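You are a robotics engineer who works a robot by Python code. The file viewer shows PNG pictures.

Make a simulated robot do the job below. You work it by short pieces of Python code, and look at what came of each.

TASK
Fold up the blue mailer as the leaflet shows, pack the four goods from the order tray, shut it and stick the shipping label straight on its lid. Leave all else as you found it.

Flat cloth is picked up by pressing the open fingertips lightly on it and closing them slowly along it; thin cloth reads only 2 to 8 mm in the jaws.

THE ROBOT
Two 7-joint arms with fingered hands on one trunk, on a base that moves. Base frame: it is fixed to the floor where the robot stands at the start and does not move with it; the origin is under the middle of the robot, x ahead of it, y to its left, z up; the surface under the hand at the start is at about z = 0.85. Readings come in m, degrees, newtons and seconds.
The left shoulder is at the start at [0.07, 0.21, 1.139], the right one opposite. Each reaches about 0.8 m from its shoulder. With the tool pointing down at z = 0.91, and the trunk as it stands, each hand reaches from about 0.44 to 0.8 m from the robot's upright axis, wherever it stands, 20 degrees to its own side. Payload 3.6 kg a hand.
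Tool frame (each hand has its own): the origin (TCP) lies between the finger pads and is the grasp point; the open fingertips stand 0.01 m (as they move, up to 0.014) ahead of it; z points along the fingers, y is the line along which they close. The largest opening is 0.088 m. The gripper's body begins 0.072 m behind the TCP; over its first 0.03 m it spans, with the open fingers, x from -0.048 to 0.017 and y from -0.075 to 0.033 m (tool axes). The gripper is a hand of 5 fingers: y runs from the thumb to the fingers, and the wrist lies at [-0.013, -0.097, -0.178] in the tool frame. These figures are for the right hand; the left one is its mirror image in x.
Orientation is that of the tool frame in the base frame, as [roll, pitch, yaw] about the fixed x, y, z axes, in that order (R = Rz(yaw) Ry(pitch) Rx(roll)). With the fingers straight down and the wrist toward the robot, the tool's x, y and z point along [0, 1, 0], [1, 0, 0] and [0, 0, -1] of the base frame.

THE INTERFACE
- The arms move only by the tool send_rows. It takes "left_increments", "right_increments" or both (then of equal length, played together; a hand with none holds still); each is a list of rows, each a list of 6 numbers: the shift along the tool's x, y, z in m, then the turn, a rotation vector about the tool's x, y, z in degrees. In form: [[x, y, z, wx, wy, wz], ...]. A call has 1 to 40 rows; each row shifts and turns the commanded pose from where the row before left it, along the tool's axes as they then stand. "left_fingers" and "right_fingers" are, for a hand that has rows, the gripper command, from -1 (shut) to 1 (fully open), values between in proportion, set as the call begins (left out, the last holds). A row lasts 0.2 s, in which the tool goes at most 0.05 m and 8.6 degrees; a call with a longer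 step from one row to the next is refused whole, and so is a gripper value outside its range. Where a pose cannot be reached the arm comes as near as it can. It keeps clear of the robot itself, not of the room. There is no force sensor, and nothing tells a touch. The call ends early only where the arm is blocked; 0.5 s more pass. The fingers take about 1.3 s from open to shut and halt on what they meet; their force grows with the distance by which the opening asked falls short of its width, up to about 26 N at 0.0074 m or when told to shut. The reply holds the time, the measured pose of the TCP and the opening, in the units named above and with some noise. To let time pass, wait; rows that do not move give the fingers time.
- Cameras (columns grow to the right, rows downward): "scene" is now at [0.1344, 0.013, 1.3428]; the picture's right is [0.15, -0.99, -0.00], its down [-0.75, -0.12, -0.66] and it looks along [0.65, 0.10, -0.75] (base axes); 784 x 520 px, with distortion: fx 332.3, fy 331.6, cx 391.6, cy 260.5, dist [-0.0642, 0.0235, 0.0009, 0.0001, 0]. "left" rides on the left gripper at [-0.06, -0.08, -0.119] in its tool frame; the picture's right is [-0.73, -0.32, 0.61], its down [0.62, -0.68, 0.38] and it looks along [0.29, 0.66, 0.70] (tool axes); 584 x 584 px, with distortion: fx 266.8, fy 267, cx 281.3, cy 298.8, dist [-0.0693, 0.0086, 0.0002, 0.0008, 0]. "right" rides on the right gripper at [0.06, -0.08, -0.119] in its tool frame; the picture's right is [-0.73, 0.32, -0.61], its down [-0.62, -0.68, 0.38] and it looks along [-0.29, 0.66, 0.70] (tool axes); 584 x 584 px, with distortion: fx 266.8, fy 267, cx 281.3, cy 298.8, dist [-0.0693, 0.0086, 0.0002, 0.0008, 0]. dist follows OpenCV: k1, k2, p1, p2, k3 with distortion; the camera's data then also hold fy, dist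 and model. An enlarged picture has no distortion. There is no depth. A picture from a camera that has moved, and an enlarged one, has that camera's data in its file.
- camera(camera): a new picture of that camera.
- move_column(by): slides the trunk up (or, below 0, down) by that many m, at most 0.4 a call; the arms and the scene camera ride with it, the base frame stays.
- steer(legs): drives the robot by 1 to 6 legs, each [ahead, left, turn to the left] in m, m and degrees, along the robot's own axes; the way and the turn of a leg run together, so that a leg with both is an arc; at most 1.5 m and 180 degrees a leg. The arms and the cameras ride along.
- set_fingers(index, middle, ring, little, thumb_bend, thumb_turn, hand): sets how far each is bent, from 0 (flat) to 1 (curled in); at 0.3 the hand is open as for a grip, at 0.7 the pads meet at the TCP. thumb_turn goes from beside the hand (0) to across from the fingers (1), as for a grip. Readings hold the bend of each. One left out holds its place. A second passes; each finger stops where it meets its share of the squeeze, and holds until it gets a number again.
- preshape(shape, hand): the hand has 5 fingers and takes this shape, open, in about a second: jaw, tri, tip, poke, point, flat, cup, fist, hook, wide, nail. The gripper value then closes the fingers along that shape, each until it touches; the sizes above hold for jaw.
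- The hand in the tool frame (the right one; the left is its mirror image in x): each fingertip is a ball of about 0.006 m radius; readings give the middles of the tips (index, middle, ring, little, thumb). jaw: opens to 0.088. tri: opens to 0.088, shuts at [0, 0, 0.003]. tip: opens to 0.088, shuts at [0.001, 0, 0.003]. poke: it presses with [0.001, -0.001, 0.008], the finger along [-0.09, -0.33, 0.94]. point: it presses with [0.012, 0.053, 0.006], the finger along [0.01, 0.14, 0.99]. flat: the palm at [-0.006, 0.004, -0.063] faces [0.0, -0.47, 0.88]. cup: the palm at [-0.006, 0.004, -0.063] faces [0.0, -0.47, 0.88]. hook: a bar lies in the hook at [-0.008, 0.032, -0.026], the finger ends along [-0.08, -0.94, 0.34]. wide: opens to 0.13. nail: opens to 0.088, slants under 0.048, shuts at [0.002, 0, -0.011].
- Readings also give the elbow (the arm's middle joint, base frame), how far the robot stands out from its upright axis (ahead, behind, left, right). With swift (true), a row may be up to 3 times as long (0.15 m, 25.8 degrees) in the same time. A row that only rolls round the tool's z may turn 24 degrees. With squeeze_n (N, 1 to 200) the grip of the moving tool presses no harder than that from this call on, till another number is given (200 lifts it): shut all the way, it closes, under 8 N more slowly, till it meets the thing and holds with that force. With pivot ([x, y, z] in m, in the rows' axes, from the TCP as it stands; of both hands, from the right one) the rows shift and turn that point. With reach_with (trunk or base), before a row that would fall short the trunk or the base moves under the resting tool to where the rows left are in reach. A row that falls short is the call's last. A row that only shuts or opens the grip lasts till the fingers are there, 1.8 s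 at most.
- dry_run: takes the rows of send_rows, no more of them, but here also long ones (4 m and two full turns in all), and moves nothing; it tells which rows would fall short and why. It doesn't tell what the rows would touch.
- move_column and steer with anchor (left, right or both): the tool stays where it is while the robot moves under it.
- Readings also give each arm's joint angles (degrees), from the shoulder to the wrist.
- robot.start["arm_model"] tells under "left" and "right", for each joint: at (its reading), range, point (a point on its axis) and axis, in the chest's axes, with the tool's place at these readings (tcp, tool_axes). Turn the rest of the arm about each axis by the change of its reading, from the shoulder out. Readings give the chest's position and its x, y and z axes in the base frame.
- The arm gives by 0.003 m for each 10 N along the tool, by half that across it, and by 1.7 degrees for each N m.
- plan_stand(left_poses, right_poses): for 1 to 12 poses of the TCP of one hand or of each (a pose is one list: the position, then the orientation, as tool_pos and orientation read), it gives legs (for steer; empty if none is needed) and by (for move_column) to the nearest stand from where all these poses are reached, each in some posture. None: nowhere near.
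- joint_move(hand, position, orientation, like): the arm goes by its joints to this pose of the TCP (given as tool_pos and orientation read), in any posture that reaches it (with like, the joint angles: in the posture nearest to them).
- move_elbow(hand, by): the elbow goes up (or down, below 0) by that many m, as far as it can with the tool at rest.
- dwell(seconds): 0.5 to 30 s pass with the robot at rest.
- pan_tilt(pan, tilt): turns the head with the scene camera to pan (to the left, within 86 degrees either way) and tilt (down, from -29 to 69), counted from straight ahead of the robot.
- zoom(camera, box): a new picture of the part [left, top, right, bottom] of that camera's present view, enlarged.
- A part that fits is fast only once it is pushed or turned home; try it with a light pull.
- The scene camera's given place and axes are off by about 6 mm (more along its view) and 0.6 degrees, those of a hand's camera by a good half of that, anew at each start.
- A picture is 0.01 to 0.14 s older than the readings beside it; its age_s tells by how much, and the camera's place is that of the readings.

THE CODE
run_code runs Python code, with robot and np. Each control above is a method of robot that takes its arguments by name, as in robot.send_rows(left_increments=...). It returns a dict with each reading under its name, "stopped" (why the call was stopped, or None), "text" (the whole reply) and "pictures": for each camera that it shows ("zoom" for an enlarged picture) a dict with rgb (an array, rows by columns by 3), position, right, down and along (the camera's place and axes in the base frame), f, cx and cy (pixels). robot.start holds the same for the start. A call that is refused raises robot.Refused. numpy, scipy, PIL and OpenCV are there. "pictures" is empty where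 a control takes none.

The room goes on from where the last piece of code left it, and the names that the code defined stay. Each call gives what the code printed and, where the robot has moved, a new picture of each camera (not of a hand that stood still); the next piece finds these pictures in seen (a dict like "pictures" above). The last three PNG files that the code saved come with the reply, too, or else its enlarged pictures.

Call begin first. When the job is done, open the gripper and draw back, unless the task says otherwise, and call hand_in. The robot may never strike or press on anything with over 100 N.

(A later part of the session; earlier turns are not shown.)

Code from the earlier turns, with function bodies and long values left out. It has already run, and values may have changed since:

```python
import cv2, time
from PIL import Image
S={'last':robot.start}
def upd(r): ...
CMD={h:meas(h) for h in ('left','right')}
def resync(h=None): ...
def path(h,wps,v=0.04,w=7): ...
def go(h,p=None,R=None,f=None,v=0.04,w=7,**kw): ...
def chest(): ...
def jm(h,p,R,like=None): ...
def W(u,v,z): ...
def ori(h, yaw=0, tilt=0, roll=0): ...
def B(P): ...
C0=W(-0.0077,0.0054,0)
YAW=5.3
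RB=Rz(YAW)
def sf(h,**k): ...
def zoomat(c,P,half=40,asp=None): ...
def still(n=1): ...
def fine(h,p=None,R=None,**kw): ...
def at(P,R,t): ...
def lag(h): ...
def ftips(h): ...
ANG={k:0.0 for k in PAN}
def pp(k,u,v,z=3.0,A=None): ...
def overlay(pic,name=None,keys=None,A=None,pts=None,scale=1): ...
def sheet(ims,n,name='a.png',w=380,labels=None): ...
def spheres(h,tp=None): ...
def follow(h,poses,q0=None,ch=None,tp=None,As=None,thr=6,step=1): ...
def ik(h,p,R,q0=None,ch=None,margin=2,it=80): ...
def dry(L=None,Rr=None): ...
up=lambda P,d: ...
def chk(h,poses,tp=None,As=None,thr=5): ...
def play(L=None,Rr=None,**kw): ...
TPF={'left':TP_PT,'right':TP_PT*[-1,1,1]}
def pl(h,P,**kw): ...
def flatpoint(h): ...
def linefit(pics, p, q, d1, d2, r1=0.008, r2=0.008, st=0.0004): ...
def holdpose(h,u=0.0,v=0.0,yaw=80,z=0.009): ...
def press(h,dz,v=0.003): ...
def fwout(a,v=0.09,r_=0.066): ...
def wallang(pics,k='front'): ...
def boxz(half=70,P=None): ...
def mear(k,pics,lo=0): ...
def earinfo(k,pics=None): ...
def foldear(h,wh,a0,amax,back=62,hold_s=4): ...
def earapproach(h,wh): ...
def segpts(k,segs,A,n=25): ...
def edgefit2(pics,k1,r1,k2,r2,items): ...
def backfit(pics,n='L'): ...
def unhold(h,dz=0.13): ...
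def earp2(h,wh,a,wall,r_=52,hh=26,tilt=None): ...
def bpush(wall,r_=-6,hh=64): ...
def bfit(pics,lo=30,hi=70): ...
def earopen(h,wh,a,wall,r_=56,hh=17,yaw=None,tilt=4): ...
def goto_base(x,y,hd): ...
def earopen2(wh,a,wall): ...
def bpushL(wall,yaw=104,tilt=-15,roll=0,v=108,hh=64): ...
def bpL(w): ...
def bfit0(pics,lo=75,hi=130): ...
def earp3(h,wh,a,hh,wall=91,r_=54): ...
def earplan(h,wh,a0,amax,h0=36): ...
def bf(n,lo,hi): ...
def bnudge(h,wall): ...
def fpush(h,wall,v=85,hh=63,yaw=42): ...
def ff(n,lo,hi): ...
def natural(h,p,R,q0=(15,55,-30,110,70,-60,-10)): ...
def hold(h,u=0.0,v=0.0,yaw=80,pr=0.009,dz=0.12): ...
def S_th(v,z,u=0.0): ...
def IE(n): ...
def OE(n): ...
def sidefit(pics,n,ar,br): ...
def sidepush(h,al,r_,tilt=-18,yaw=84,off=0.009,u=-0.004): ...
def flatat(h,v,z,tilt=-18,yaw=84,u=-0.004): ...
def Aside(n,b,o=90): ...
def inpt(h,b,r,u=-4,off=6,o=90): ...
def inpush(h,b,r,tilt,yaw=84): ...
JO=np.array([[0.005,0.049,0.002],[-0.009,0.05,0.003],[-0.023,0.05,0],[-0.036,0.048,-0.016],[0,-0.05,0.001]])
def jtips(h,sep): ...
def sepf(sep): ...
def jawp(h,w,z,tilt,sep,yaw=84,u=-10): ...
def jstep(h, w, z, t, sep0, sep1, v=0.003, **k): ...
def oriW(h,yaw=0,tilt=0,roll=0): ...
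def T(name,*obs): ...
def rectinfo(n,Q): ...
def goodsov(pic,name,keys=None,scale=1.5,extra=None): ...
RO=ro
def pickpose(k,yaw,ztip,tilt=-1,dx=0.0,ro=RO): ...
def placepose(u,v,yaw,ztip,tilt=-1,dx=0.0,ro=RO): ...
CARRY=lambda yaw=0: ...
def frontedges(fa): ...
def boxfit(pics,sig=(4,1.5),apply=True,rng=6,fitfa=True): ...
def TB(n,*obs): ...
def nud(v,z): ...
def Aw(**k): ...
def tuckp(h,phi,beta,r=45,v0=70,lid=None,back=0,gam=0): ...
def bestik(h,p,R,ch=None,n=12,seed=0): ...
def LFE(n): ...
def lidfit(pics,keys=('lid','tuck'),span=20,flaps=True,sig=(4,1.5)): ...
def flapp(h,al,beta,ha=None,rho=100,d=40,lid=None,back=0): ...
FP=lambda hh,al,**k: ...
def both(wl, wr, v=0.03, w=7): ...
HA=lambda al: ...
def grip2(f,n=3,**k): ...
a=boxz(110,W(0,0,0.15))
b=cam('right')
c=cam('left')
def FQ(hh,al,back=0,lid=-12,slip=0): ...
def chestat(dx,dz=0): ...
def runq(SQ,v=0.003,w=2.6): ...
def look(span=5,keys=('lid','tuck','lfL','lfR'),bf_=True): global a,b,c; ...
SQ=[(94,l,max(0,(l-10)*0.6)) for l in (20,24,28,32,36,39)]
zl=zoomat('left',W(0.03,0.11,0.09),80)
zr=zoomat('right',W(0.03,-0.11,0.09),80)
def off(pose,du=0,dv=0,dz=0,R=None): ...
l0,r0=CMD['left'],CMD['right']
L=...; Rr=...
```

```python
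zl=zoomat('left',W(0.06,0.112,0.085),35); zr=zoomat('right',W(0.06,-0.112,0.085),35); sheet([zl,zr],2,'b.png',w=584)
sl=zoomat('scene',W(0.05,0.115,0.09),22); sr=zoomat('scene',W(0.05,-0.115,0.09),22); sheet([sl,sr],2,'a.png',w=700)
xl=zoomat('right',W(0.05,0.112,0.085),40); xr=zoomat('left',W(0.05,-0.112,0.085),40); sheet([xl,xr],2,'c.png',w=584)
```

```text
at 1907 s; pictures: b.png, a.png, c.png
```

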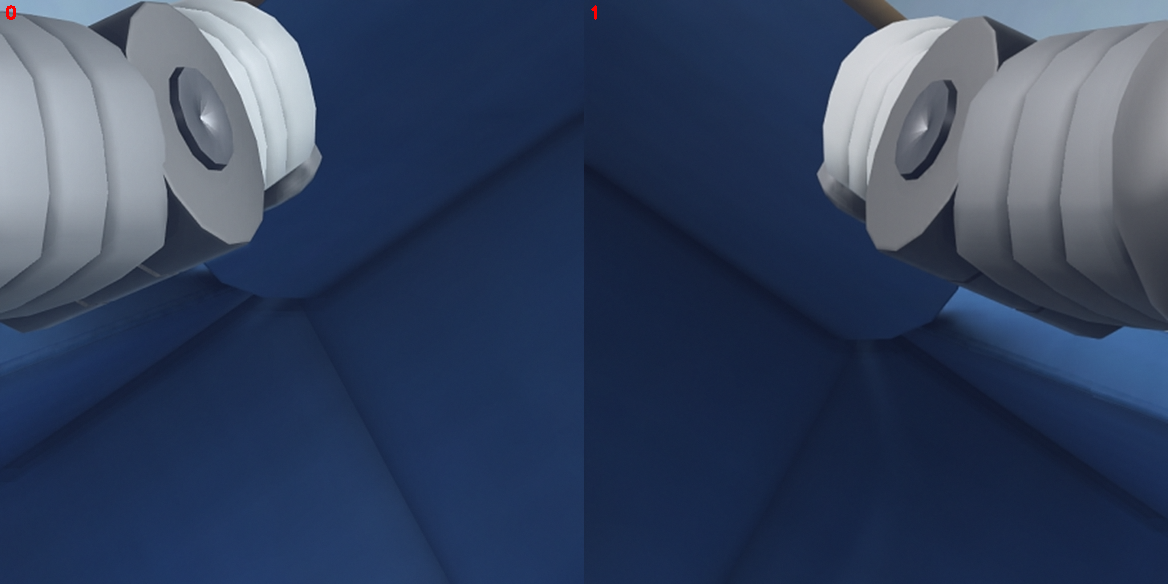

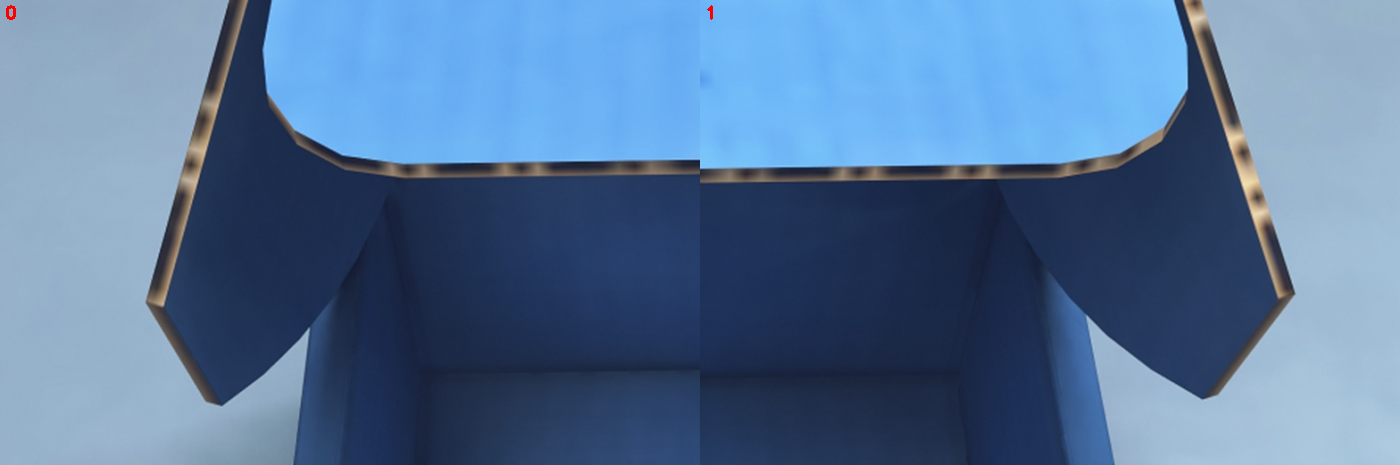

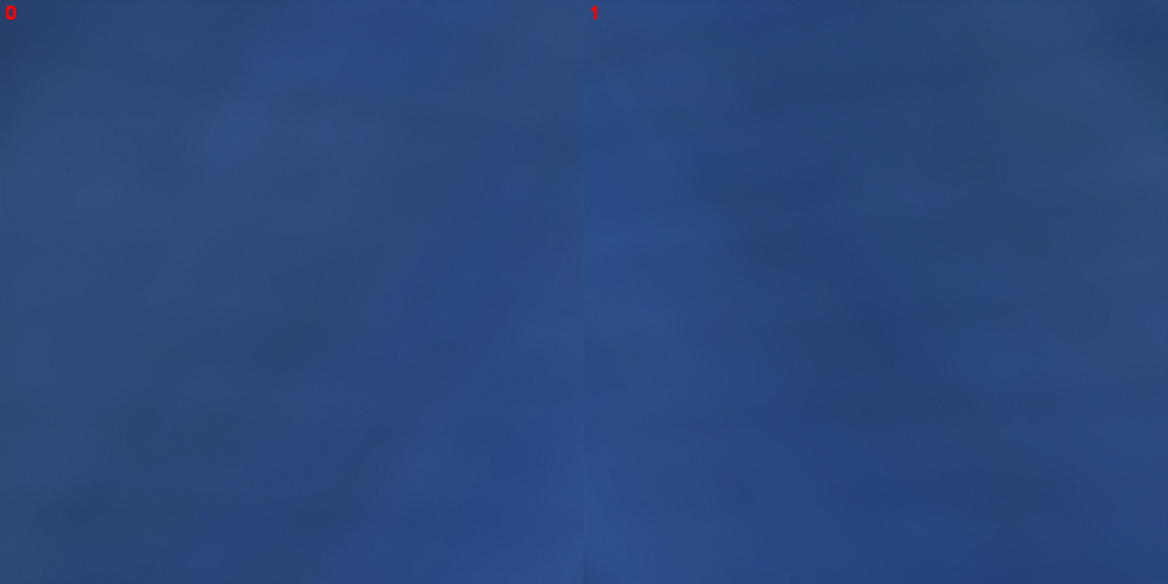

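```python
RL=flapp('left',25,25,lid=0)[1]; RR=flapp('right',25,25,lid=0)[1]
l0,r0=CMD['left'],CMD['right']
L,Rr=both([off(l0,-0.005,0.04,0.01),(W(-0.06,0.27,0.20),RL)],[off(r0,-0.005,-0.04,0.01),(W(-0.06,-0.27,0.20),RR)],v=0.015)
w=(chk('left',L,thr=10),chk('right',Rr,thr=10)); print(w); t=dry(L=L,Rr=Rr); assert 'every row' in t and w==({},{})
play(L=L,Rr=Rr)
bp=C0+RB@[-0.56,0.07,0]; goto_base(bp[0],bp[1],YAW)
def lidp(l,r=9,v=0.0,tilt=-12,tk=67,dz=0):
    R=ori('right',0,tilt,RO); return (at(pp('tuck',303+r,v,-6,Aw(lid=l,tuck=tk))+[0,0,dz],R,JO[1]),R)
print(S['last']['left_joint angles'],S['last']['right_joint angles'])
PP=[lidp(17,dz=0.06)]+[lidp(l) for l in (17,30,45,60)]
q,e=ik('right',*PP[0],[50,50,-60,100,50,-55,30]); follow('right',PP,q0=q,tp=JO,As=[Aw(lid=l,tuck=67) for l in (17,17,30,45,60)],thr=10)
print(ftips('left')[1],ftips('right')[1])
```

```text
({}, {})
every row is in reach
left fingertips at the last pose, as now bent (base frame): [[0.335, 0.462, 1.051], [0.331, 0.466, 1.039], [0.326, 0.474, 1.027], [0.318, 0.485, 1.021], [0.304, 0.442, 1.047]]
right fingertips at the last pose, as now bent (base frame): [[0.458, -0.069, 1.049], [0.457, -0.075, 1.036], [0.455, -0.084, 1.025], [0.453, -0.099, 1.018], [0.422, -0.064, 1.045]]
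left pos [0.3166 0.4544 1.0485] err mm [ 1.2 -0.2 -1.5] rot err [-0.2  0.4 -0.4] open 0.0245 t 1910.1
right pos [ 0.4408 -0.0684  1.0472] err mm [ 2.6  2.9 -2.8] rot err [-0.3 -0.   0.2] open 0.0244 t 1910.1
None [-0.126, 0.147, 13.0] tips [-0.3058  0.3301  0.2007] [-0.2191 -0.2059  0.2003]
[-67.1, 65.0, 34.0, 137.6, 4.3, -9.0, 129.6] [-67.6, 69.3, 36.0, 132.3, 11.7, -3.7, 124.5]
0 err 0.0 [ 111   35 -111  118   50  -67   98] {}
1 err 0.0 [ 102   34 -112  118   39  -68  102] {'index-lid': 8.9, 'ring-lid': 8.1, 'middle-lid': 6.5, 'index-tuck': 1.8, 'ring-tuck': 1.7, 'middle-tuck': 0.0}
2 err 0.0 [ 101   35 -115  124   35  -71  108] {'index-lid': 8.9, 'ring-lid': 7.9, 'middle-lid': 6.5, 'index-tuck': 2.1, 'ring-tuck': 1.8, 'middle-tuck': -0.0}
3 err 0.0 [ 100   34 -119  130   29  -75  115] {'index-lid': 8.7, 'ring-lid': 7.6, 'middle-lid': 6.5, 'index-tuck': 2.4, 'ring-tuck': 1.7, 'middle-tuck': -0.0}
4 err 0.0 [  94   33 -122  132   22  -79  119] {'index-lid': 8.3, 'ring-lid': 7.2, 'middle-lid': 6.5, 'index-tuck': 2.4, 'ring-tuck': 1.6, 'middle-tuck': -0.0}
[-161.1  344.4  188.6] [-147.3 -208.3  188.2]
at 1912 s; pictures: scene, right, left
```

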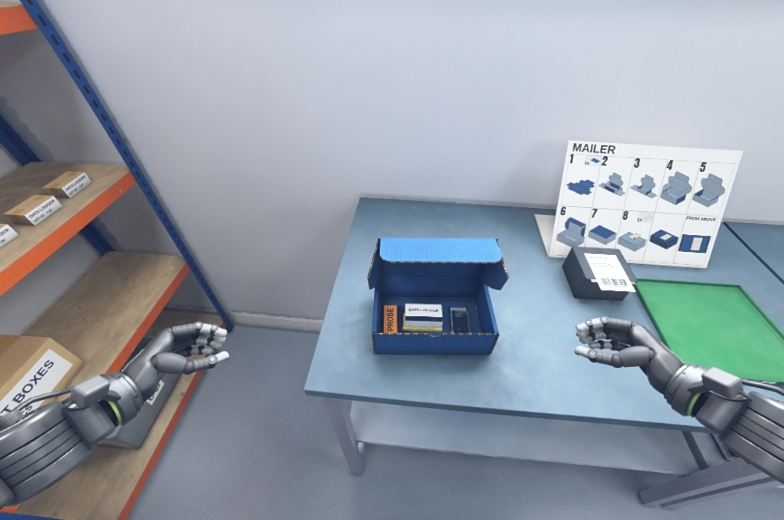

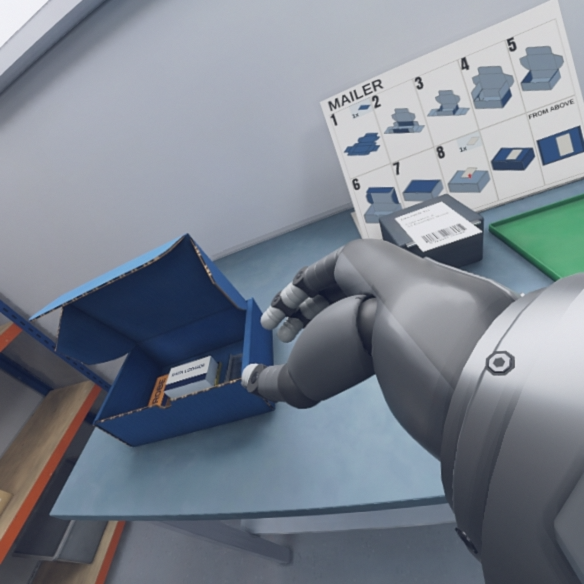

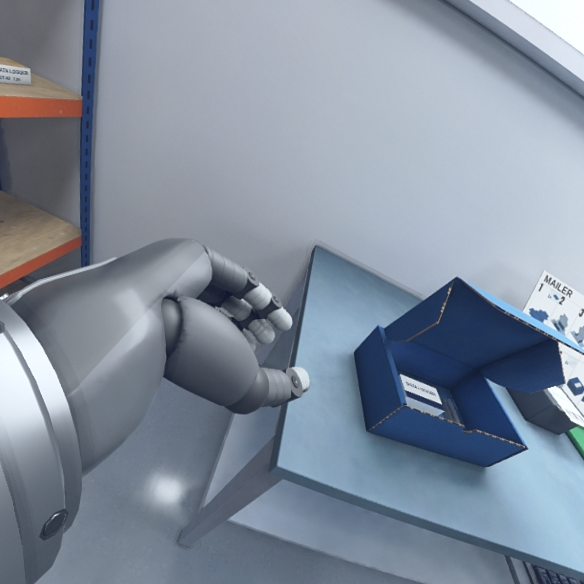

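```python
print(S['last']['left_elbow'],S['last']['right_elbow'],S['last']['chest position'])
def backp(v=0.04,z=0.05,gap=0.0,tilt=-20):
    R=ori('left',88,tilt); return (at(W(0.0795+0.006+gap,v,z),R,jtips('left',13)[0]),R)
def grp(l,tk,rf=28,rt=42,v=0.02):
    # fingers on the lid rf mm behind the crease, thumb on the tuck rt mm below it
    A=Aw(lid=l,tuck=tk); F=pp('lid',303-rf,v*1000,-6,A); T_=pp('tuck',303+rt,v*1000,-6,A); d=(F-T_)@RB; sep=np.linalg.norm(d)*1000
    tilt=-np.degrees(np.arctan2(d[2],d[0])); R=ori('right',0,tilt,RO); return (at((F+T_)/2,R,[-0.003,0,0.004]),R),sep,tilt
for l,tk in ((48,67),(55,80),(58,104),(70,100)): print(l,tk,np.round(grp(l,tk)[1:],1))
for dx,dz in ((0,0),(0,0.1),(-0.05,0.06)):
    print('chest',dx,dz)
    for nm,hh,ps_ in (('lid17','right',lidp(17)),('lid60','right',lidp(60)),('g48','right',grp(48,67)[0]),('g58','right',grp(58,104)[0]),('g70','right',grp(70,100)[0]),('back','left',backp())):
        b_=bestik(hh,*ps_,ch=chestat(dx,dz),n=4); print('  ',nm,b_ and (round(b_[0]),np.round(b_[1]).astype(int)))
print(chk('left',[backp()],tp=jtips('left',13),As=[Aw(lid=45,lfL=90,lfR=90)],thr=15),chk('left',[backp()],tp=jtips('left',13),thr=15))
```

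```text
[-0.2629, 0.6258, 1.2051] [-0.018, -0.3422, 1.2152] [-0.1241, 0.1511, 1.2743]
48 67 [68.5  2.5]
55 80 [ 65.6 -12.4]
58 104 [ 58.  -30.5]
70 100 [ 59.5 -39.9]
chest 0 0
   lid17 (8, array([  91,   37, -101,  118,   36,  -73,   94]))
   lid60 (2, array([  94,   33, -122,  132,   22,  -79,  119]))
   g48 (11, array([  89,   33, -102,  110,   50,  -70,   90]))
   g58 (19, array([  6,   8, -33, 120, -24, -62,  38]))
   g70 (28, array([  5,  18, -43, 116, -41, -53,  61]))
   back None
chest 0 0.1
   lid17 (9, array([ 64,  36, -88, 111,  18, -72,  87]))
   lid60 (9, array([  5,  20, -41, 120, -13, -72,  49]))
   g48 (13, array([ 68,  31, -95, 102,  34, -68,  86]))
   g58 (30, array([  7,  17, -44, 105, -34, -51,  63]))
   g70 (32, array([  9,  22, -54,  98, -57, -49,  88]))
   back None
chest -0.05 0.06
   lid17 (13, array([ 73,  33, -89, 103,  27, -68,  83]))
   lid60 (6, array([ 54,  37, -86, 116,   9, -75,  88]))
   g48 (16, array([ 76,  28, -95,  94,  44, -65,  79]))
   g58 (26, array([ 19,  18, -45, 102, -25, -55,  60]))
   g70 (33, array([  6,  10, -36,  98, -47, -38,  65]))
   back None
{'index-back': (-2.2, 0), 'thumb-back': (-1.4, 0), 'middle-back': (13.3, 0), 'index-lid': (-1.7, 0), 'thumb-lid': (-1.3, 0), 'middle-lid': (13.9, 0)} {'index-back': (-2.2, 0), 'thumb-back': (-1.4, 0), 'middle-back': (13.3, 0), 'thumb-lid': (-3.2, 0), 'palm-lid': (4.4, 0), 'wrist-lid': (13.1, 0), 'middle-lid': (13.4, 0), 'index-lid': (-2.0, 0), 'palm-lfL': (6.5, 0), 'thumb-lfL': (10.0, 0), 'wrist-lfL': (13.5, 0)}
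at 1912 s; pictures: none, as the robot has not moved
```

```python
def backp(v=0.04,z=0.06,gap=0.0,tilt=-20,yaw=88,roll=0):
    R=ori('left',yaw,tilt,roll); return (at(W(0.0795+0.006+gap,v,z),R,jtips('left',13)[0]),R)
def chestxy(dx,dy,dz):
    c,C=chest(); return (c+C@[dx,dy,dz],C)
for dd in ((0,0,0.08),(0.05,0,0.08)):
  print(dd)
  for yaw in (45,60,72):
    for tilt,roll in ((0,0),(-15,0),(-15,15),(-15,-15)):
        ps_=backp(0.05,0.07,yaw=yaw,tilt=tilt,roll=roll); b_=bestik('left',*ps_,ch=chestxy(*dd),n=3)
        w=chk('left',[ps_],tp=jtips('left',13),As=[Aw(lid=48,lfL=90,lfR=90)],thr=3)
        print('  ',yaw,tilt,roll,b_ and round(b_[0]),{k:v[0] for k,v in w.items()})
```

```text
(0, 0, 0.08)
   45 0 0 23 {'index-back': -0.4, 'thumb-back': -6.5, 'index-lid': 2.0, 'thumb-lid': -6.5, 'cam-lid': -2.1, 'cam-tuck': -0.2}
   45 -15 0 33 {'index-back': -0.6, 'thumb-back': -6.5, 'index-lid': -0.3, 'thumb-lid': -7.3, 'cam-lid': -9.0, 'cam-tuck': -19.6, 'cam-lfL': -2.7}
   45 -15 15 34 {'index-back': -2.7, 'thumb-back': -6.5, 'thumb-lid': -8.2, 'cam-lid': -9.0, 'palm-lid': -0.5, 'wrist-lid': -16.5, 'index-lid': -2.5, 'cam-tuck': -13.7, 'wrist-tuck': -12.5, 'wrist-lfL': -13.7}
   45 -15 -15 None {'index-back': -0.4, 'thumb-back': -6.5, 'index-lid': 2.0, 'thumb-lid': -7.0, 'cam-lid': -8.2, 'cam-tuck': 2.2, 'cam-lfL': -8.5}
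   60 0 0 None {'index-back': -0.4, 'thumb-back': -4.3, 'index-lid': 1.2, 'thumb-lid': -4.6}
   60 -15 0 18 {'index-back': -0.7, 'thumb-back': -6.5, 'index-lid': -0.4, 'thumb-lid': -7.0, 'cam-lid': -5.2, 'cam-lfL': -8.3}
   60 -15 15 34 {'index-back': -3.2, 'thumb-back': -6.4, 'index-lid': -3.2, 'thumb-lid': -7.3, 'cam-lid': -5.4, 'wrist-lid': 1.5, 'cam-tuck': -6.7, 'cam-lfL': -11.0}
   60 -15 -15 None {'index-back': -0.4, 'thumb-back': -4.5, 'index-lid': 2.4, 'thumb-lid': -4.1}
   72 0 0 None {'index-back': -0.4, 'thumb-back': -1.7, 'index-lid': 0.5, 'thumb-lid': -1.2}
   72 -15 0 None {'index-back': -0.7, 'thumb-back': -3.3, 'index-lid': -0.5, 'thumb-lid': -3.8}
   72 -15 15 29 {'index-back': -3.5, 'thumb-back': -6.1, 'index-lid': -3.6, 'thumb-lid': -7.0, 'cam-lfL': -1.4}
   72 -15 -15 None {'index-back': -0.4, 'thumb-back': -0.1, 'index-lid': 2.6, 'thumb-lid': 0.6}
(0.05, 0, 0.08)
   45 0 0 36 {'index-back': -0.4, 'thumb-back': -6.5, 'index-lid': 2.0, 'thumb-lid': -6.5, 'cam-lid': -2.1, 'cam-tuck': -0.2}
   45 -15 0 42 {'index-back': -0.6, 'thumb-back': -6.5, 'index-lid': -0.3, 'thumb-lid': -7.3, 'cam-lid': -9.0, 'cam-tuck': -19.6, 'cam-lfL': -2.7}
   45 -15 15 40 {'index-back': -2.7, 'thumb-back': -6.5, 'thumb-lid': -8.2, 'cam-lid': -9.0, 'palm-lid': -0.5, 'wrist-lid': -16.5, 'index-lid': -2.5, 'cam-tuck': -13.7, 'wrist-tuck': -12.5, 'wrist-lfL': -13.7}
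   45 -15 -15 39 {'index-back': -0.4, 'thumb-back': -6.5, 'index-lid': 2.0, 'thumb-lid': -7.0, 'cam-lid': -8.2, 'cam-tuck': 2.2, 'cam-lfL': -8.5}
   60 0 0 33 {'index-back': -0.4, 'thumb-back': -4.3, 'index-lid': 1.2, 'thumb-lid': -4.6}
   60 -15 0 40 {'index-back': -0.7, 'thumb-back': -6.5, 'index-lid': -0.4, 'thumb-lid': -7.0, 'cam-lid': -5.2, 'cam-lfL': -8.3}
   60 -15 15 42 {'index-back': -3.2, 'thumb-back': -6.4, 'index-lid': -3.2, 'thumb-lid': -7.3, 'cam-lid': -5.4, 'wrist-lid': 1.5, 'cam-tuck': -6.7, 'cam-lfL': -11.0}
   60 -15 -15 26 {'index-back': -0.4, 'thumb-back': -4.5, 'index-lid': 2.4, 'thumb-lid': -4.1}
   72 0 0 29 {'index-back': -0.4, 'thumb-back': -1.7, 'index-lid': 0.5, 'thumb-lid': -1.2}
   72 -15 0 33 {'index-back': -0.7, 'thumb-back': -3.3, 'index-lid': -0.5, 'thumb-lid': -3.8}
   72 -15 15 42 {'index-back': -3.5, 'thumb-back': -6.1, 'index-lid': -3.6, 'thumb-lid': -7.0, 'cam-lfL': -1.4}
   72 -15 -15 None {'index-back': -0.4, 'thumb-back': -0.1, 'index-lid': 2.6, 'thumb-lid': 0.6}
at 1912 s; pictures: none, as the robot has not moved
```

```python
upd(robot.move_column(by=0.08)); resync()
pr=(W(-0.14,-0.24,0.27),ori('right',25,-30,RO)); q,e=ik('right',*pr,[30,45,-50,110,30,-50,40]); print(q,e); jm('right',*pr,q)
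pl_=(W(-0.12,0.36,0.25),ori('left',45,-15)); q,e=ik('left',*pl_,[40,55,-55,105,80,-50,0]); print(q,e); jm('left',*pl_,q)
bp=C0+RB@[-0.515,0.06,0]; goto_base(bp[0],bp[1],YAW); grip2(1); still()
print(S['last']['left_elbow'],S['last']['right_elbow'])
look(4); overlay(b,'b.png',scale=1.5)
```

```text
[  84.7718  101.7016 -113.366   127.6282  -36.3087    0.2299  113.495 ] 6.287394753725877e-05
right pos [ 0.353  -0.0596  1.1207] err mm [-0.4  0.7  0.7] rot err [0.2 0.2 0.2] open 0.0244 t 1918.5
[84.8, 102.6, -113.3, 128.2, -22.3, 0.8, 99.3]
[ 26.6534  88.9526 -47.2394 119.4696 105.0363 -23.6724 -32.4165] 2.5332620676197335e-06
left pos [0.2364 0.5284 1.0989] err mm [-0.1 -0.2 -1.1] rot err [ 0.   0.2 -0.1] open 0.0245 t 1921.4
[13.1, 89.4, -34.5, 119.9, 105.2, -23.1, -32.8]
None [-0.081, 0.1475, 12.9] tips [-0.2127  0.3365  0.2504] [-0.1508 -0.2312  0.2762]
[-0.0996, 0.6772, 1.3437] [0.0655, -0.344, 1.3442]
du,dv,dphi,front [-0.46  0.85 -0.02 90.5 ] score 28.8
(np.float64(-0.1043), np.float64(0.016), np.float64(7.82))
{'lid': 21.5, 'tuck': 68.0, 'lfL': 74.6, 'lfR': 73.3} score 19.2
at 1931 s; pictures: scene, right, left, a.png, b.png
```

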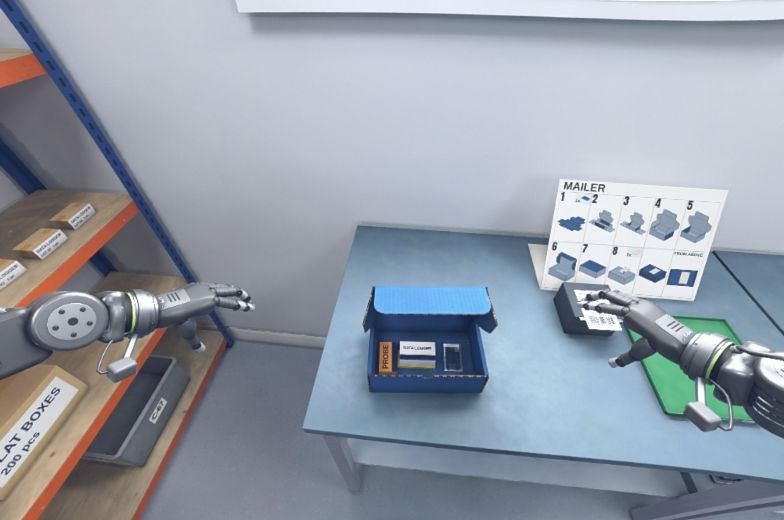

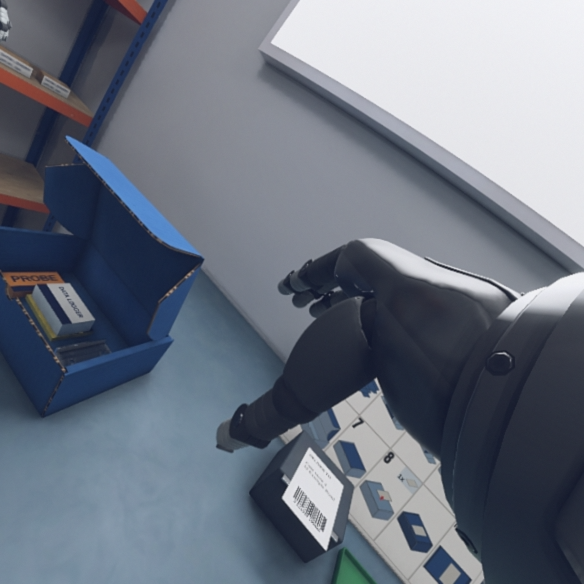

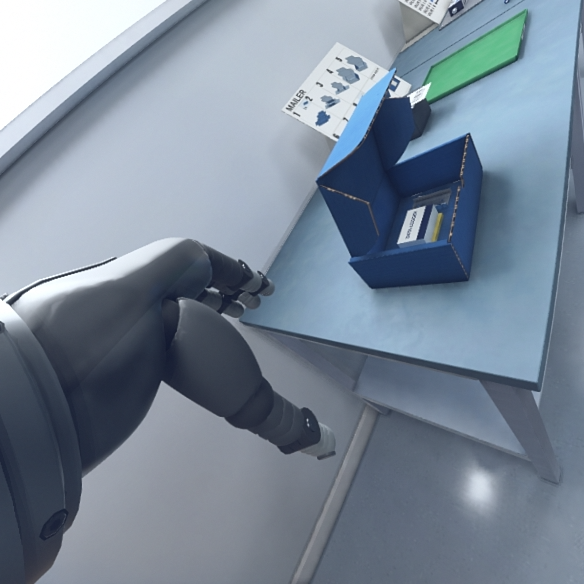

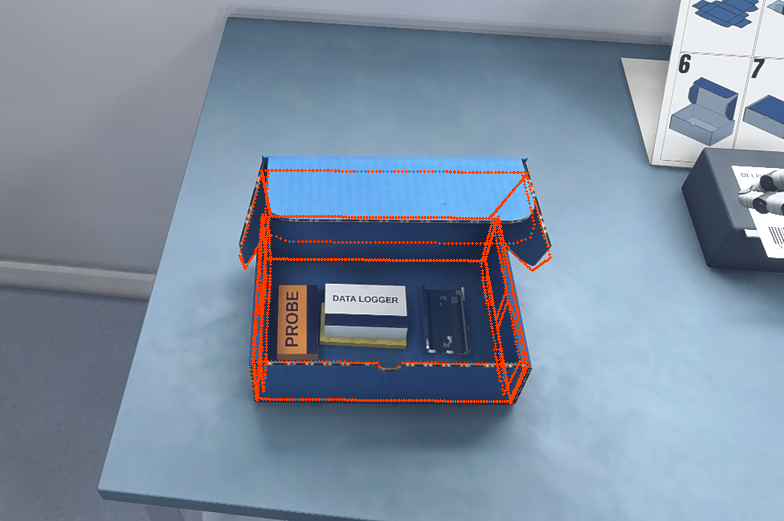

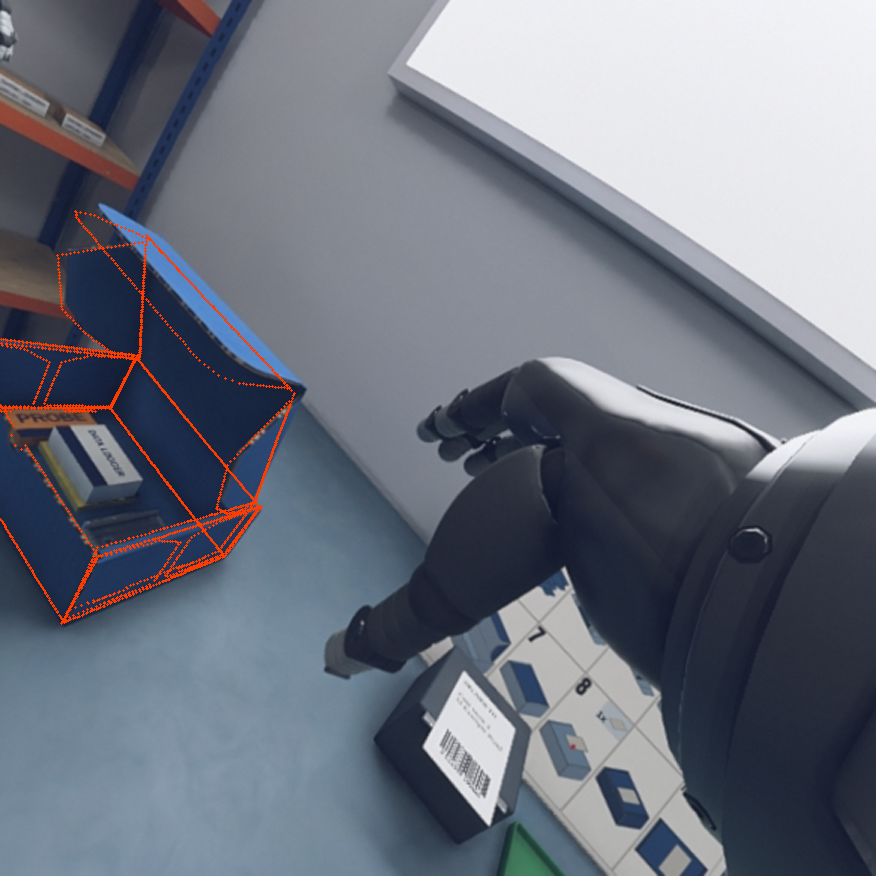

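```python
def brown(pic,s=1.0):
    a_=pic['rgb'].astype(np.float32); x=np.clip(a_[...,0]-a_[...,2]+45,0,90)
    x=cv2.morphologyEx(x,cv2.MORPH_TOPHAT,np.ones((13,13),np.uint8))
    return cv2.GaussianBlur(x,(0,0),s)
ANG.update(lid=16,tuck=66,lfL=76,lfR=77); lidfit([a,b,c],keys=('lid','tuck','lfL','lfR'),span=8,sig=(4,1.5)); overlay(a,'a.png'); overlay(c,'c.png',scale=1.5)
L0=ANG['lid']; TK=ANG['tuck']
PP=[lidp(L0,dz=0.06,tilt=-30,tk=TK)]+[lidp(l,tilt=-30,tk=TK) for l in (L0,30,45,60)]
P=path('right',[(W(-0.06,-0.14,0.31),PP[0][1],0.03),(*PP[0],0.03)]); print(chk('right',P,thr=15))
q=follow('right',P,step=4); follow('right',PP,q0=q,As=[Aw(lid=l) for l in (L0,L0,30,45,60)],thr=10); dry(Rr=P+PP)
```

```text
{'lid': 17.1, 'tuck': 68.4, 'lfL': 77.9, 'lfR': 76.8} score 47.2
{}
0 err 0.0 [  71   98 -102  133  -20  -13  101] {}
4 err 18.0 [ 52  72 -75 142   1 -64  88] {}
8 err 0.0 [ 14  27 -37 136 -12 -77  47] {}
10 err 0.0 [  4   0 -28 128 -23 -69  25] {}
0 err 0.0 [  3  -1 -27 128 -23 -68  23] {}
1 err 0.0 [ -1   4 -29 122 -26 -57  32] {'index-lid': 8.6, 'ring-lid': 8.2, 'middle-lid': 7.0, 'index-tuck': 1.0, 'ring-tuck': 1.5, 'middle-tuck': 0.5}
2 err 0.0 [ -7   6 -31 125 -30 -56  36] {'index-lid': 8.7, 'ring-lid': 8.1, 'middle-lid': 6.9, 'index-tuck': 1.4, 'ring-tuck': 1.6, 'middle-tuck': 0.6}
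3 err 0.0 [-14   9 -33 125 -36 -51  42] {'index-lid': 8.7, 'ring-lid': 7.9, 'middle-lid': 6.8, 'index-tuck': 1.8, 'ring-tuck': 1.7, 'middle-tuck': 0.5}
4 err 0.0 [-18  11 -35 122 -44 -46  50] {'index-lid': 8.5, 'ring-lid': 7.6, 'middle-lid': 6.7, 'index-tuck': 2.1, 'ring-tuck': 1.7, 'middle-tuck': 0.5}
right hand would fall short: row 4, 5, 6, 7 (row 4: joint 4 at its end (1 is at the shoulder); short by 0.012 m and 3.0 degrees; another posture of the arm reaches the last pose; with reach_with the robot looks for a place from which the rows are in reach)
right fingertips at the last pose, as now bent (base frame): [[0.366, 0.204, 1.01], [0.371, 0.191, 1.008], [0.374, 0.177, 1.01], [0.368, 0.16, 1.022], [0.284, 0.179, 0.961]]
at 1934 s; pictures: scene, a.png, c.png
```

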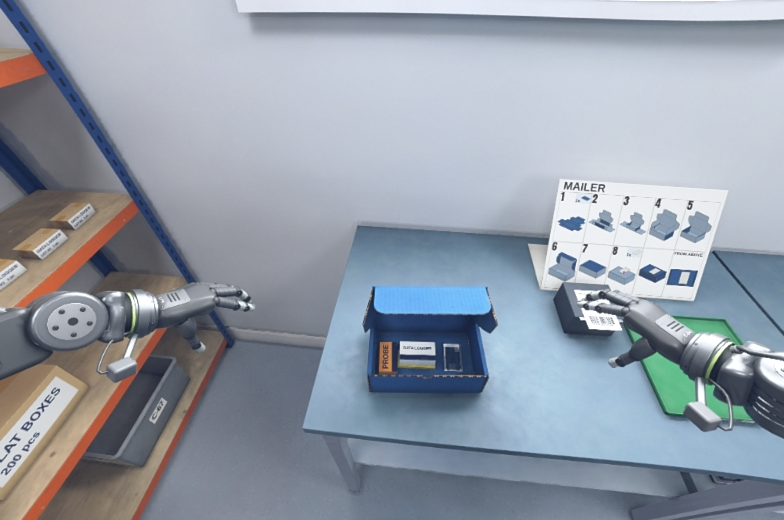

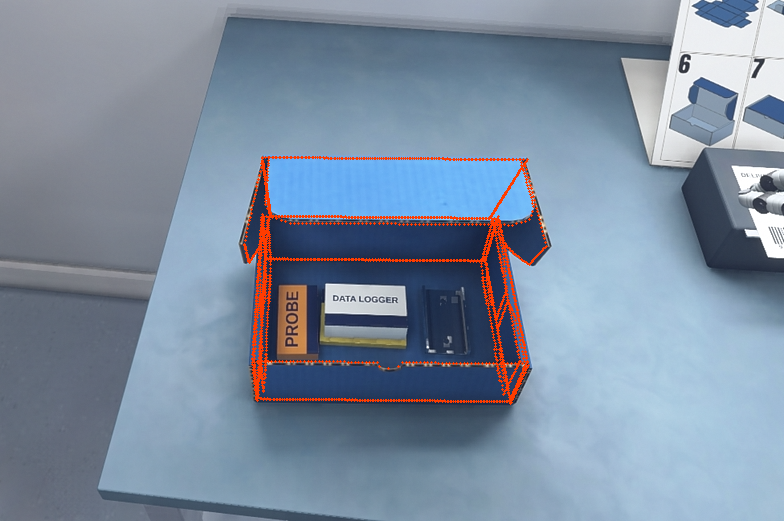

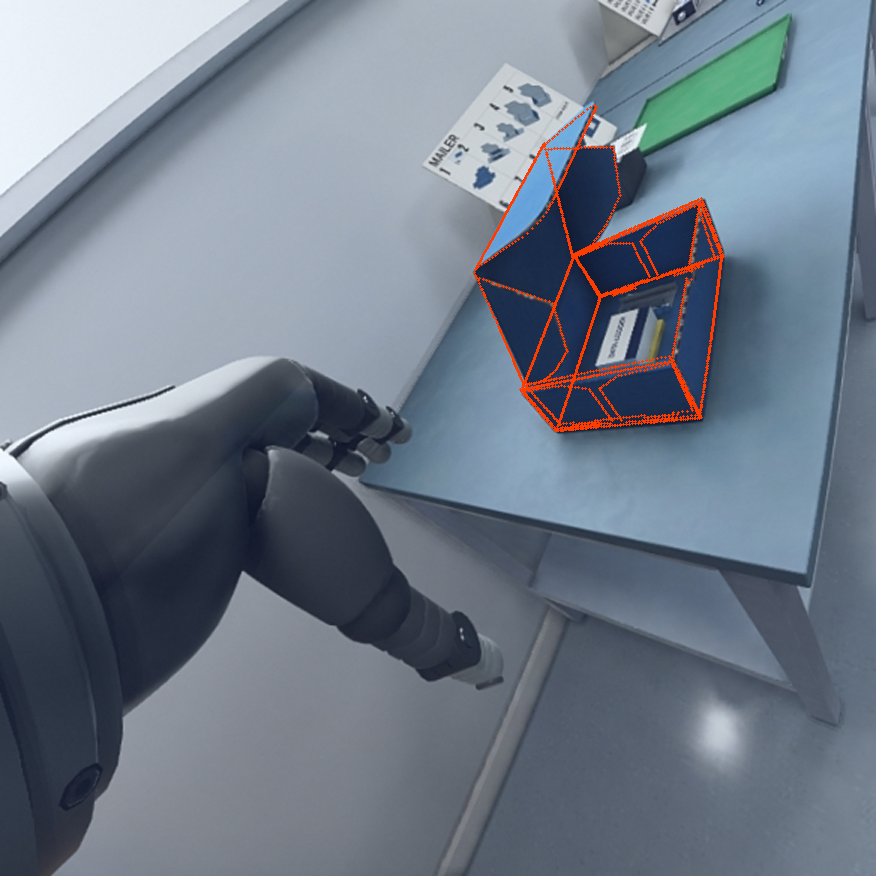

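```python
P=path('right',[(W(-0.02,-0.20,0.28),ori('right',25,-30,RO),0.03),(PP[0][0]+RB@[0.0,-0.07,0],ori('right',12,-30,RO),0.03),(*PP[0],0.02)]); w=chk('right',P,thr=15); print(w); t=dry(Rr=P+PP); assert 'every row' in t and not w
pl('right',P); go('right',*lidp(L0,dz=0.008,tilt=-30,tk=TK),v=0.008,quiet=True); fine('right'); print(S['last']['right_joint angles'])
P=path('right',[(*lidp(l,tilt=-30,tk=TK+2),0.003) for l in (L0,21,25,29,32)]); pl('right',P,quiet=True); still(); print(lag('right'),ftips('right')[1],np.round(B(pp('tuck',312,0,-6,Aw(lid=32,tuck=TK+2)))*1000,1))
ANG.update(lid=29,lfL=85,lfR=85); look(8); overlay(c,'c.png',scale=1.5); Image.fromarray(a['rgb']).save('b.png')
```

```text
{}
every row is in reach
right fingertips at the last pose, as now bent (base frame): [[0.366, 0.204, 1.01], [0.371, 0.191, 1.008], [0.374, 0.177, 1.01], [0.368, 0.16, 1.022], [0.284, 0.179, 0.961]]
right pos [0.4142 0.2108 1.1227] err mm [-0.1  0.5  1.8] rot err [ 0.1 -0.1  0.3] open 0.081 t 1939.0
right pos [0.4138 0.21   1.0688] err mm [-0.5 -0.3 -0.1] rot err [ 0.  -0.1 -0.3] open 0.081 t 1944.2
[13.3, 21.9, -46.0, 123.4, -24.4, -69.5, 55.3]
[-0.6802  0.6579  1.737 ] [-13.6   0.4 215.1] [-11.3   0.  214.1]
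du,dv,dphi,front [ 0.01  0.44  0.01 90.5 ] score 25.9
(np.float64(-0.1044), np.float64(0.0164), np.float64(7.83))
{'lid': 22.1, 'tuck': 81.8, 'lfL': 79.6, 'lfR': 76.5} score 33.2
at 1951 s; pictures: scene, right, a.png, c.png, b.png
```

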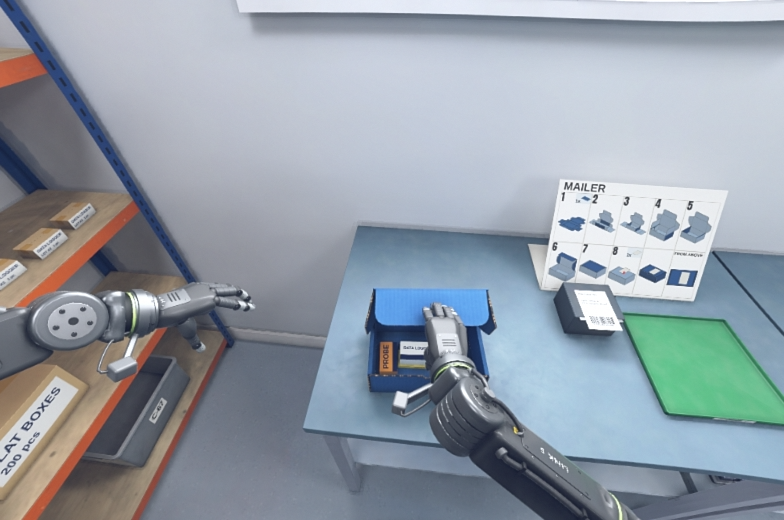

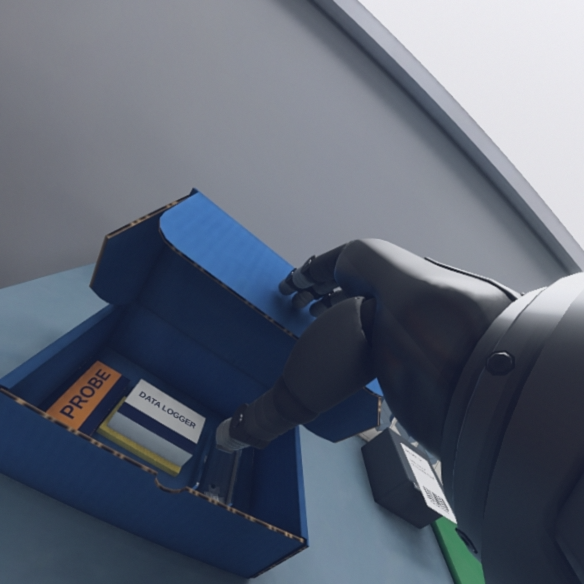

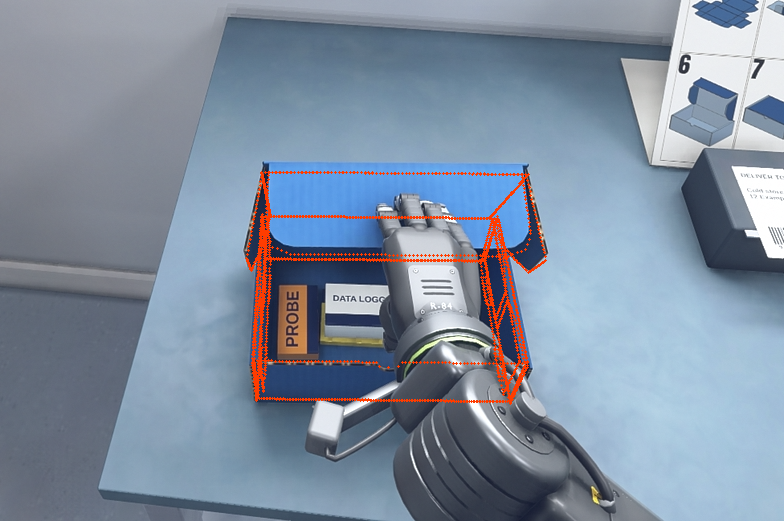

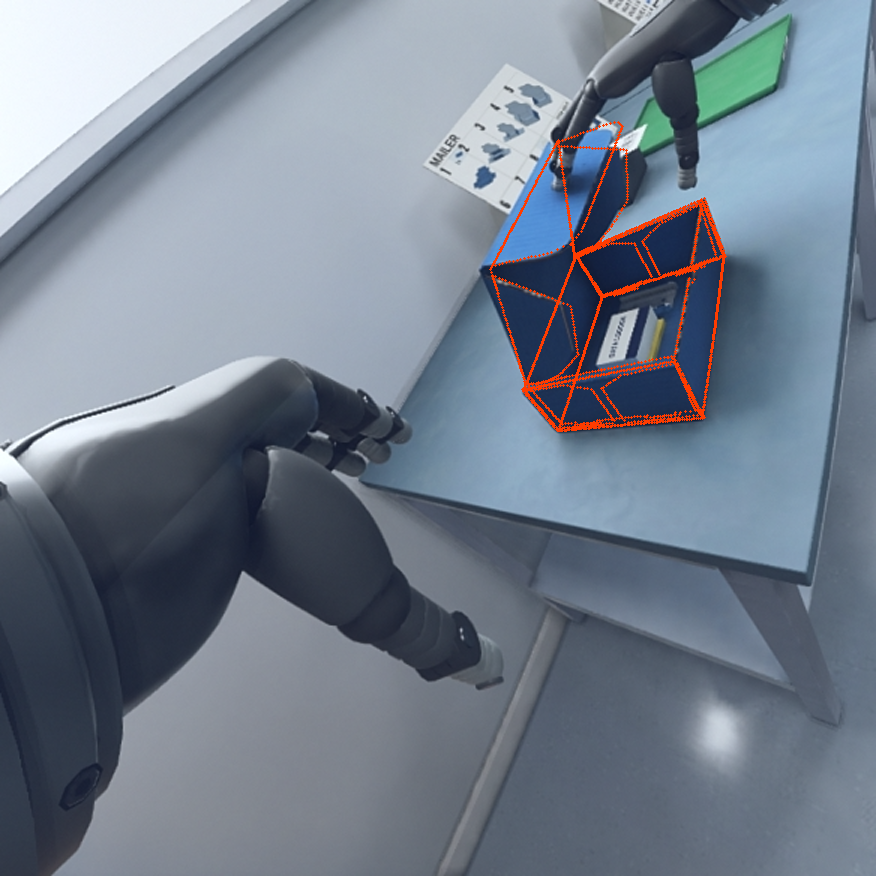

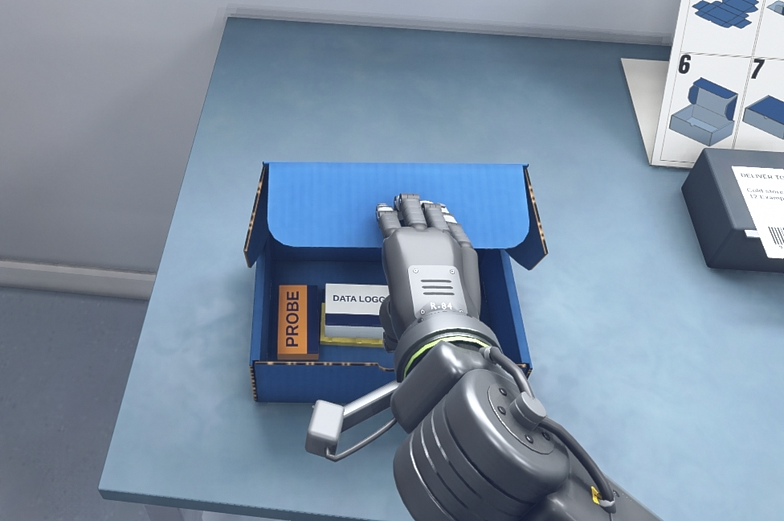

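```python
go('right',*up(CMD['right'],0.03),v=0.004,quiet=True); go('right',*up(CMD['right'],0.035),v=0.015,quiet=True)
sf('right',index=0.58,middle=0.58,ring=0.58,little=0.58,thumb_bend=0.2); r=still(2); TH=np.array(r['right_fingertips']); print(TH)
flatpoint('left')
ANG.update(lid=17,tuck=68,lfL=77,lfR=77); look(5)
def hookp(l,rf=11,v=0.015,tilt=-26,off=6,dz=0):
    R=ori('right',0,tilt,RO); return (at(pp('lid',303-rf,v*1000,-off,Aw(lid=l))+[0,0,dz],R,TH[1]),R)
def fstop(gap=0.0,v=0.04,z=0.045):
    R=ori('left',35,-8); return (at(W(-0.0795-0.006-gap,v,z),R,TPF['left'][0]),R)
ls=(18,30,45,58); PP=[hookp(l,tilt=t_) for l,t_ in zip(ls,(-20,-24,-28,-30))]
follow('right',PP,As=[Aw(lid=l) for l in ls],thr=6); dry(Rr=PP)
follow('left',[up(fstop(0.05),0.1),fstop()],thr=15); dry(L=[up(fstop(0.05),0.1),fstop()])
def handgap(pl_,pr_):
    n1,P1,r1=spheres('left'); n2,P2,r2=spheres('right'); A_=pl_[0]+P1@pl_[1].T; B_=pr_[0]+P2@pr_[1].T
    D=np.linalg.norm(A_[:,None]-B_[None],axis=2)-r1[:,None]-r2[None]; i,j=np.unravel_index(D.argmin(),D.shape); return str(n1[i]),str(n2[j]),round(D.min()*1000)
print([handgap(fstop(),p_) for p_ in PP])
```

```text
[[ 0.005   0.0208  0.0041]
 [-0.0094  0.0194  0.0034]
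 [-0.0232  0.0208 -0.0001]
 [-0.0345  0.0212 -0.0112]
 [-0.0002 -0.0567 -0.0006]]
[[-0.0099  0.0797 -0.02  ]
 [-0.0153  0.0255 -0.0231]]
du,dv,dphi,front [-0.07 -0.17 -0.1  90.47] score 20.1
(np.float64(-0.1045), np.float64(0.0162), np.float64(7.73))
{'lid': 18.3, 'tuck': 66.1, 'lfL': 76.3, 'lfR': 74.2} score 43.2
0 err 0.0 [ 15   4 -32 112 -15 -71  34] {'index-lid': 1.4, 'ring-lid': 1.3, 'middle-lid': 0.0, 'little-lid': 1.4, 'index-tuck': 5.3, 'thumb-tuck': -8.0, 'little-tuck': 3.0}
1 err 0.0 [  6   4 -31 116 -22 -65  34] {'index-lid': 1.4, 'ring-lid': 1.6, 'middle-lid': 0.0, 'little-lid': 3.0, 'thumb-tuck': -6.3, 'little-tuck': 4.7}
2 err 0.0 [ -2   6 -34 118 -30 -57  39] {'index-lid': 1.5, 'ring-lid': 2.0, 'middle-lid': 0.0, 'little-lid': 5.2, 'thumb-tuck': -6.5}
3 err 0.0 [ -7   8 -35 118 -37 -51  46] {'index-lid': 1.5, 'ring-lid': 2.3, 'middle-lid': -0.0, 'thumb-tuck': -6.2}
every row is in reach
right fingertips at the last pose, as now bent (base frame): [[0.395, 0.228, 1.013], [0.397, 0.214, 1.013], [0.4, 0.2, 1.015], [0.399, 0.187, 1.024], [0.328, 0.207, 0.978]]
0 err 0.0 [ -1  33 -52 132  -1 -63  29] {}
1 err 0.0 [  3  29 -53 107   0 -44  28] {'index-front': 0.5}
every row is in reach
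left fingertips at the last pose, as now bent (base frame): [[0.342, 0.226, 0.895], [0.266, 0.276, 0.911], [0.268, 0.289, 0.915], [0.271, 0.298, 0.918], [0.29, 0.242, 0.89]]
[('index', 'thumb', 133), ('wrist', 'cam', 103), ('wrist', 'cam', 67), ('wrist', 'cam', 43)]
at 1964 s; pictures: scene, right, left, a.png
```

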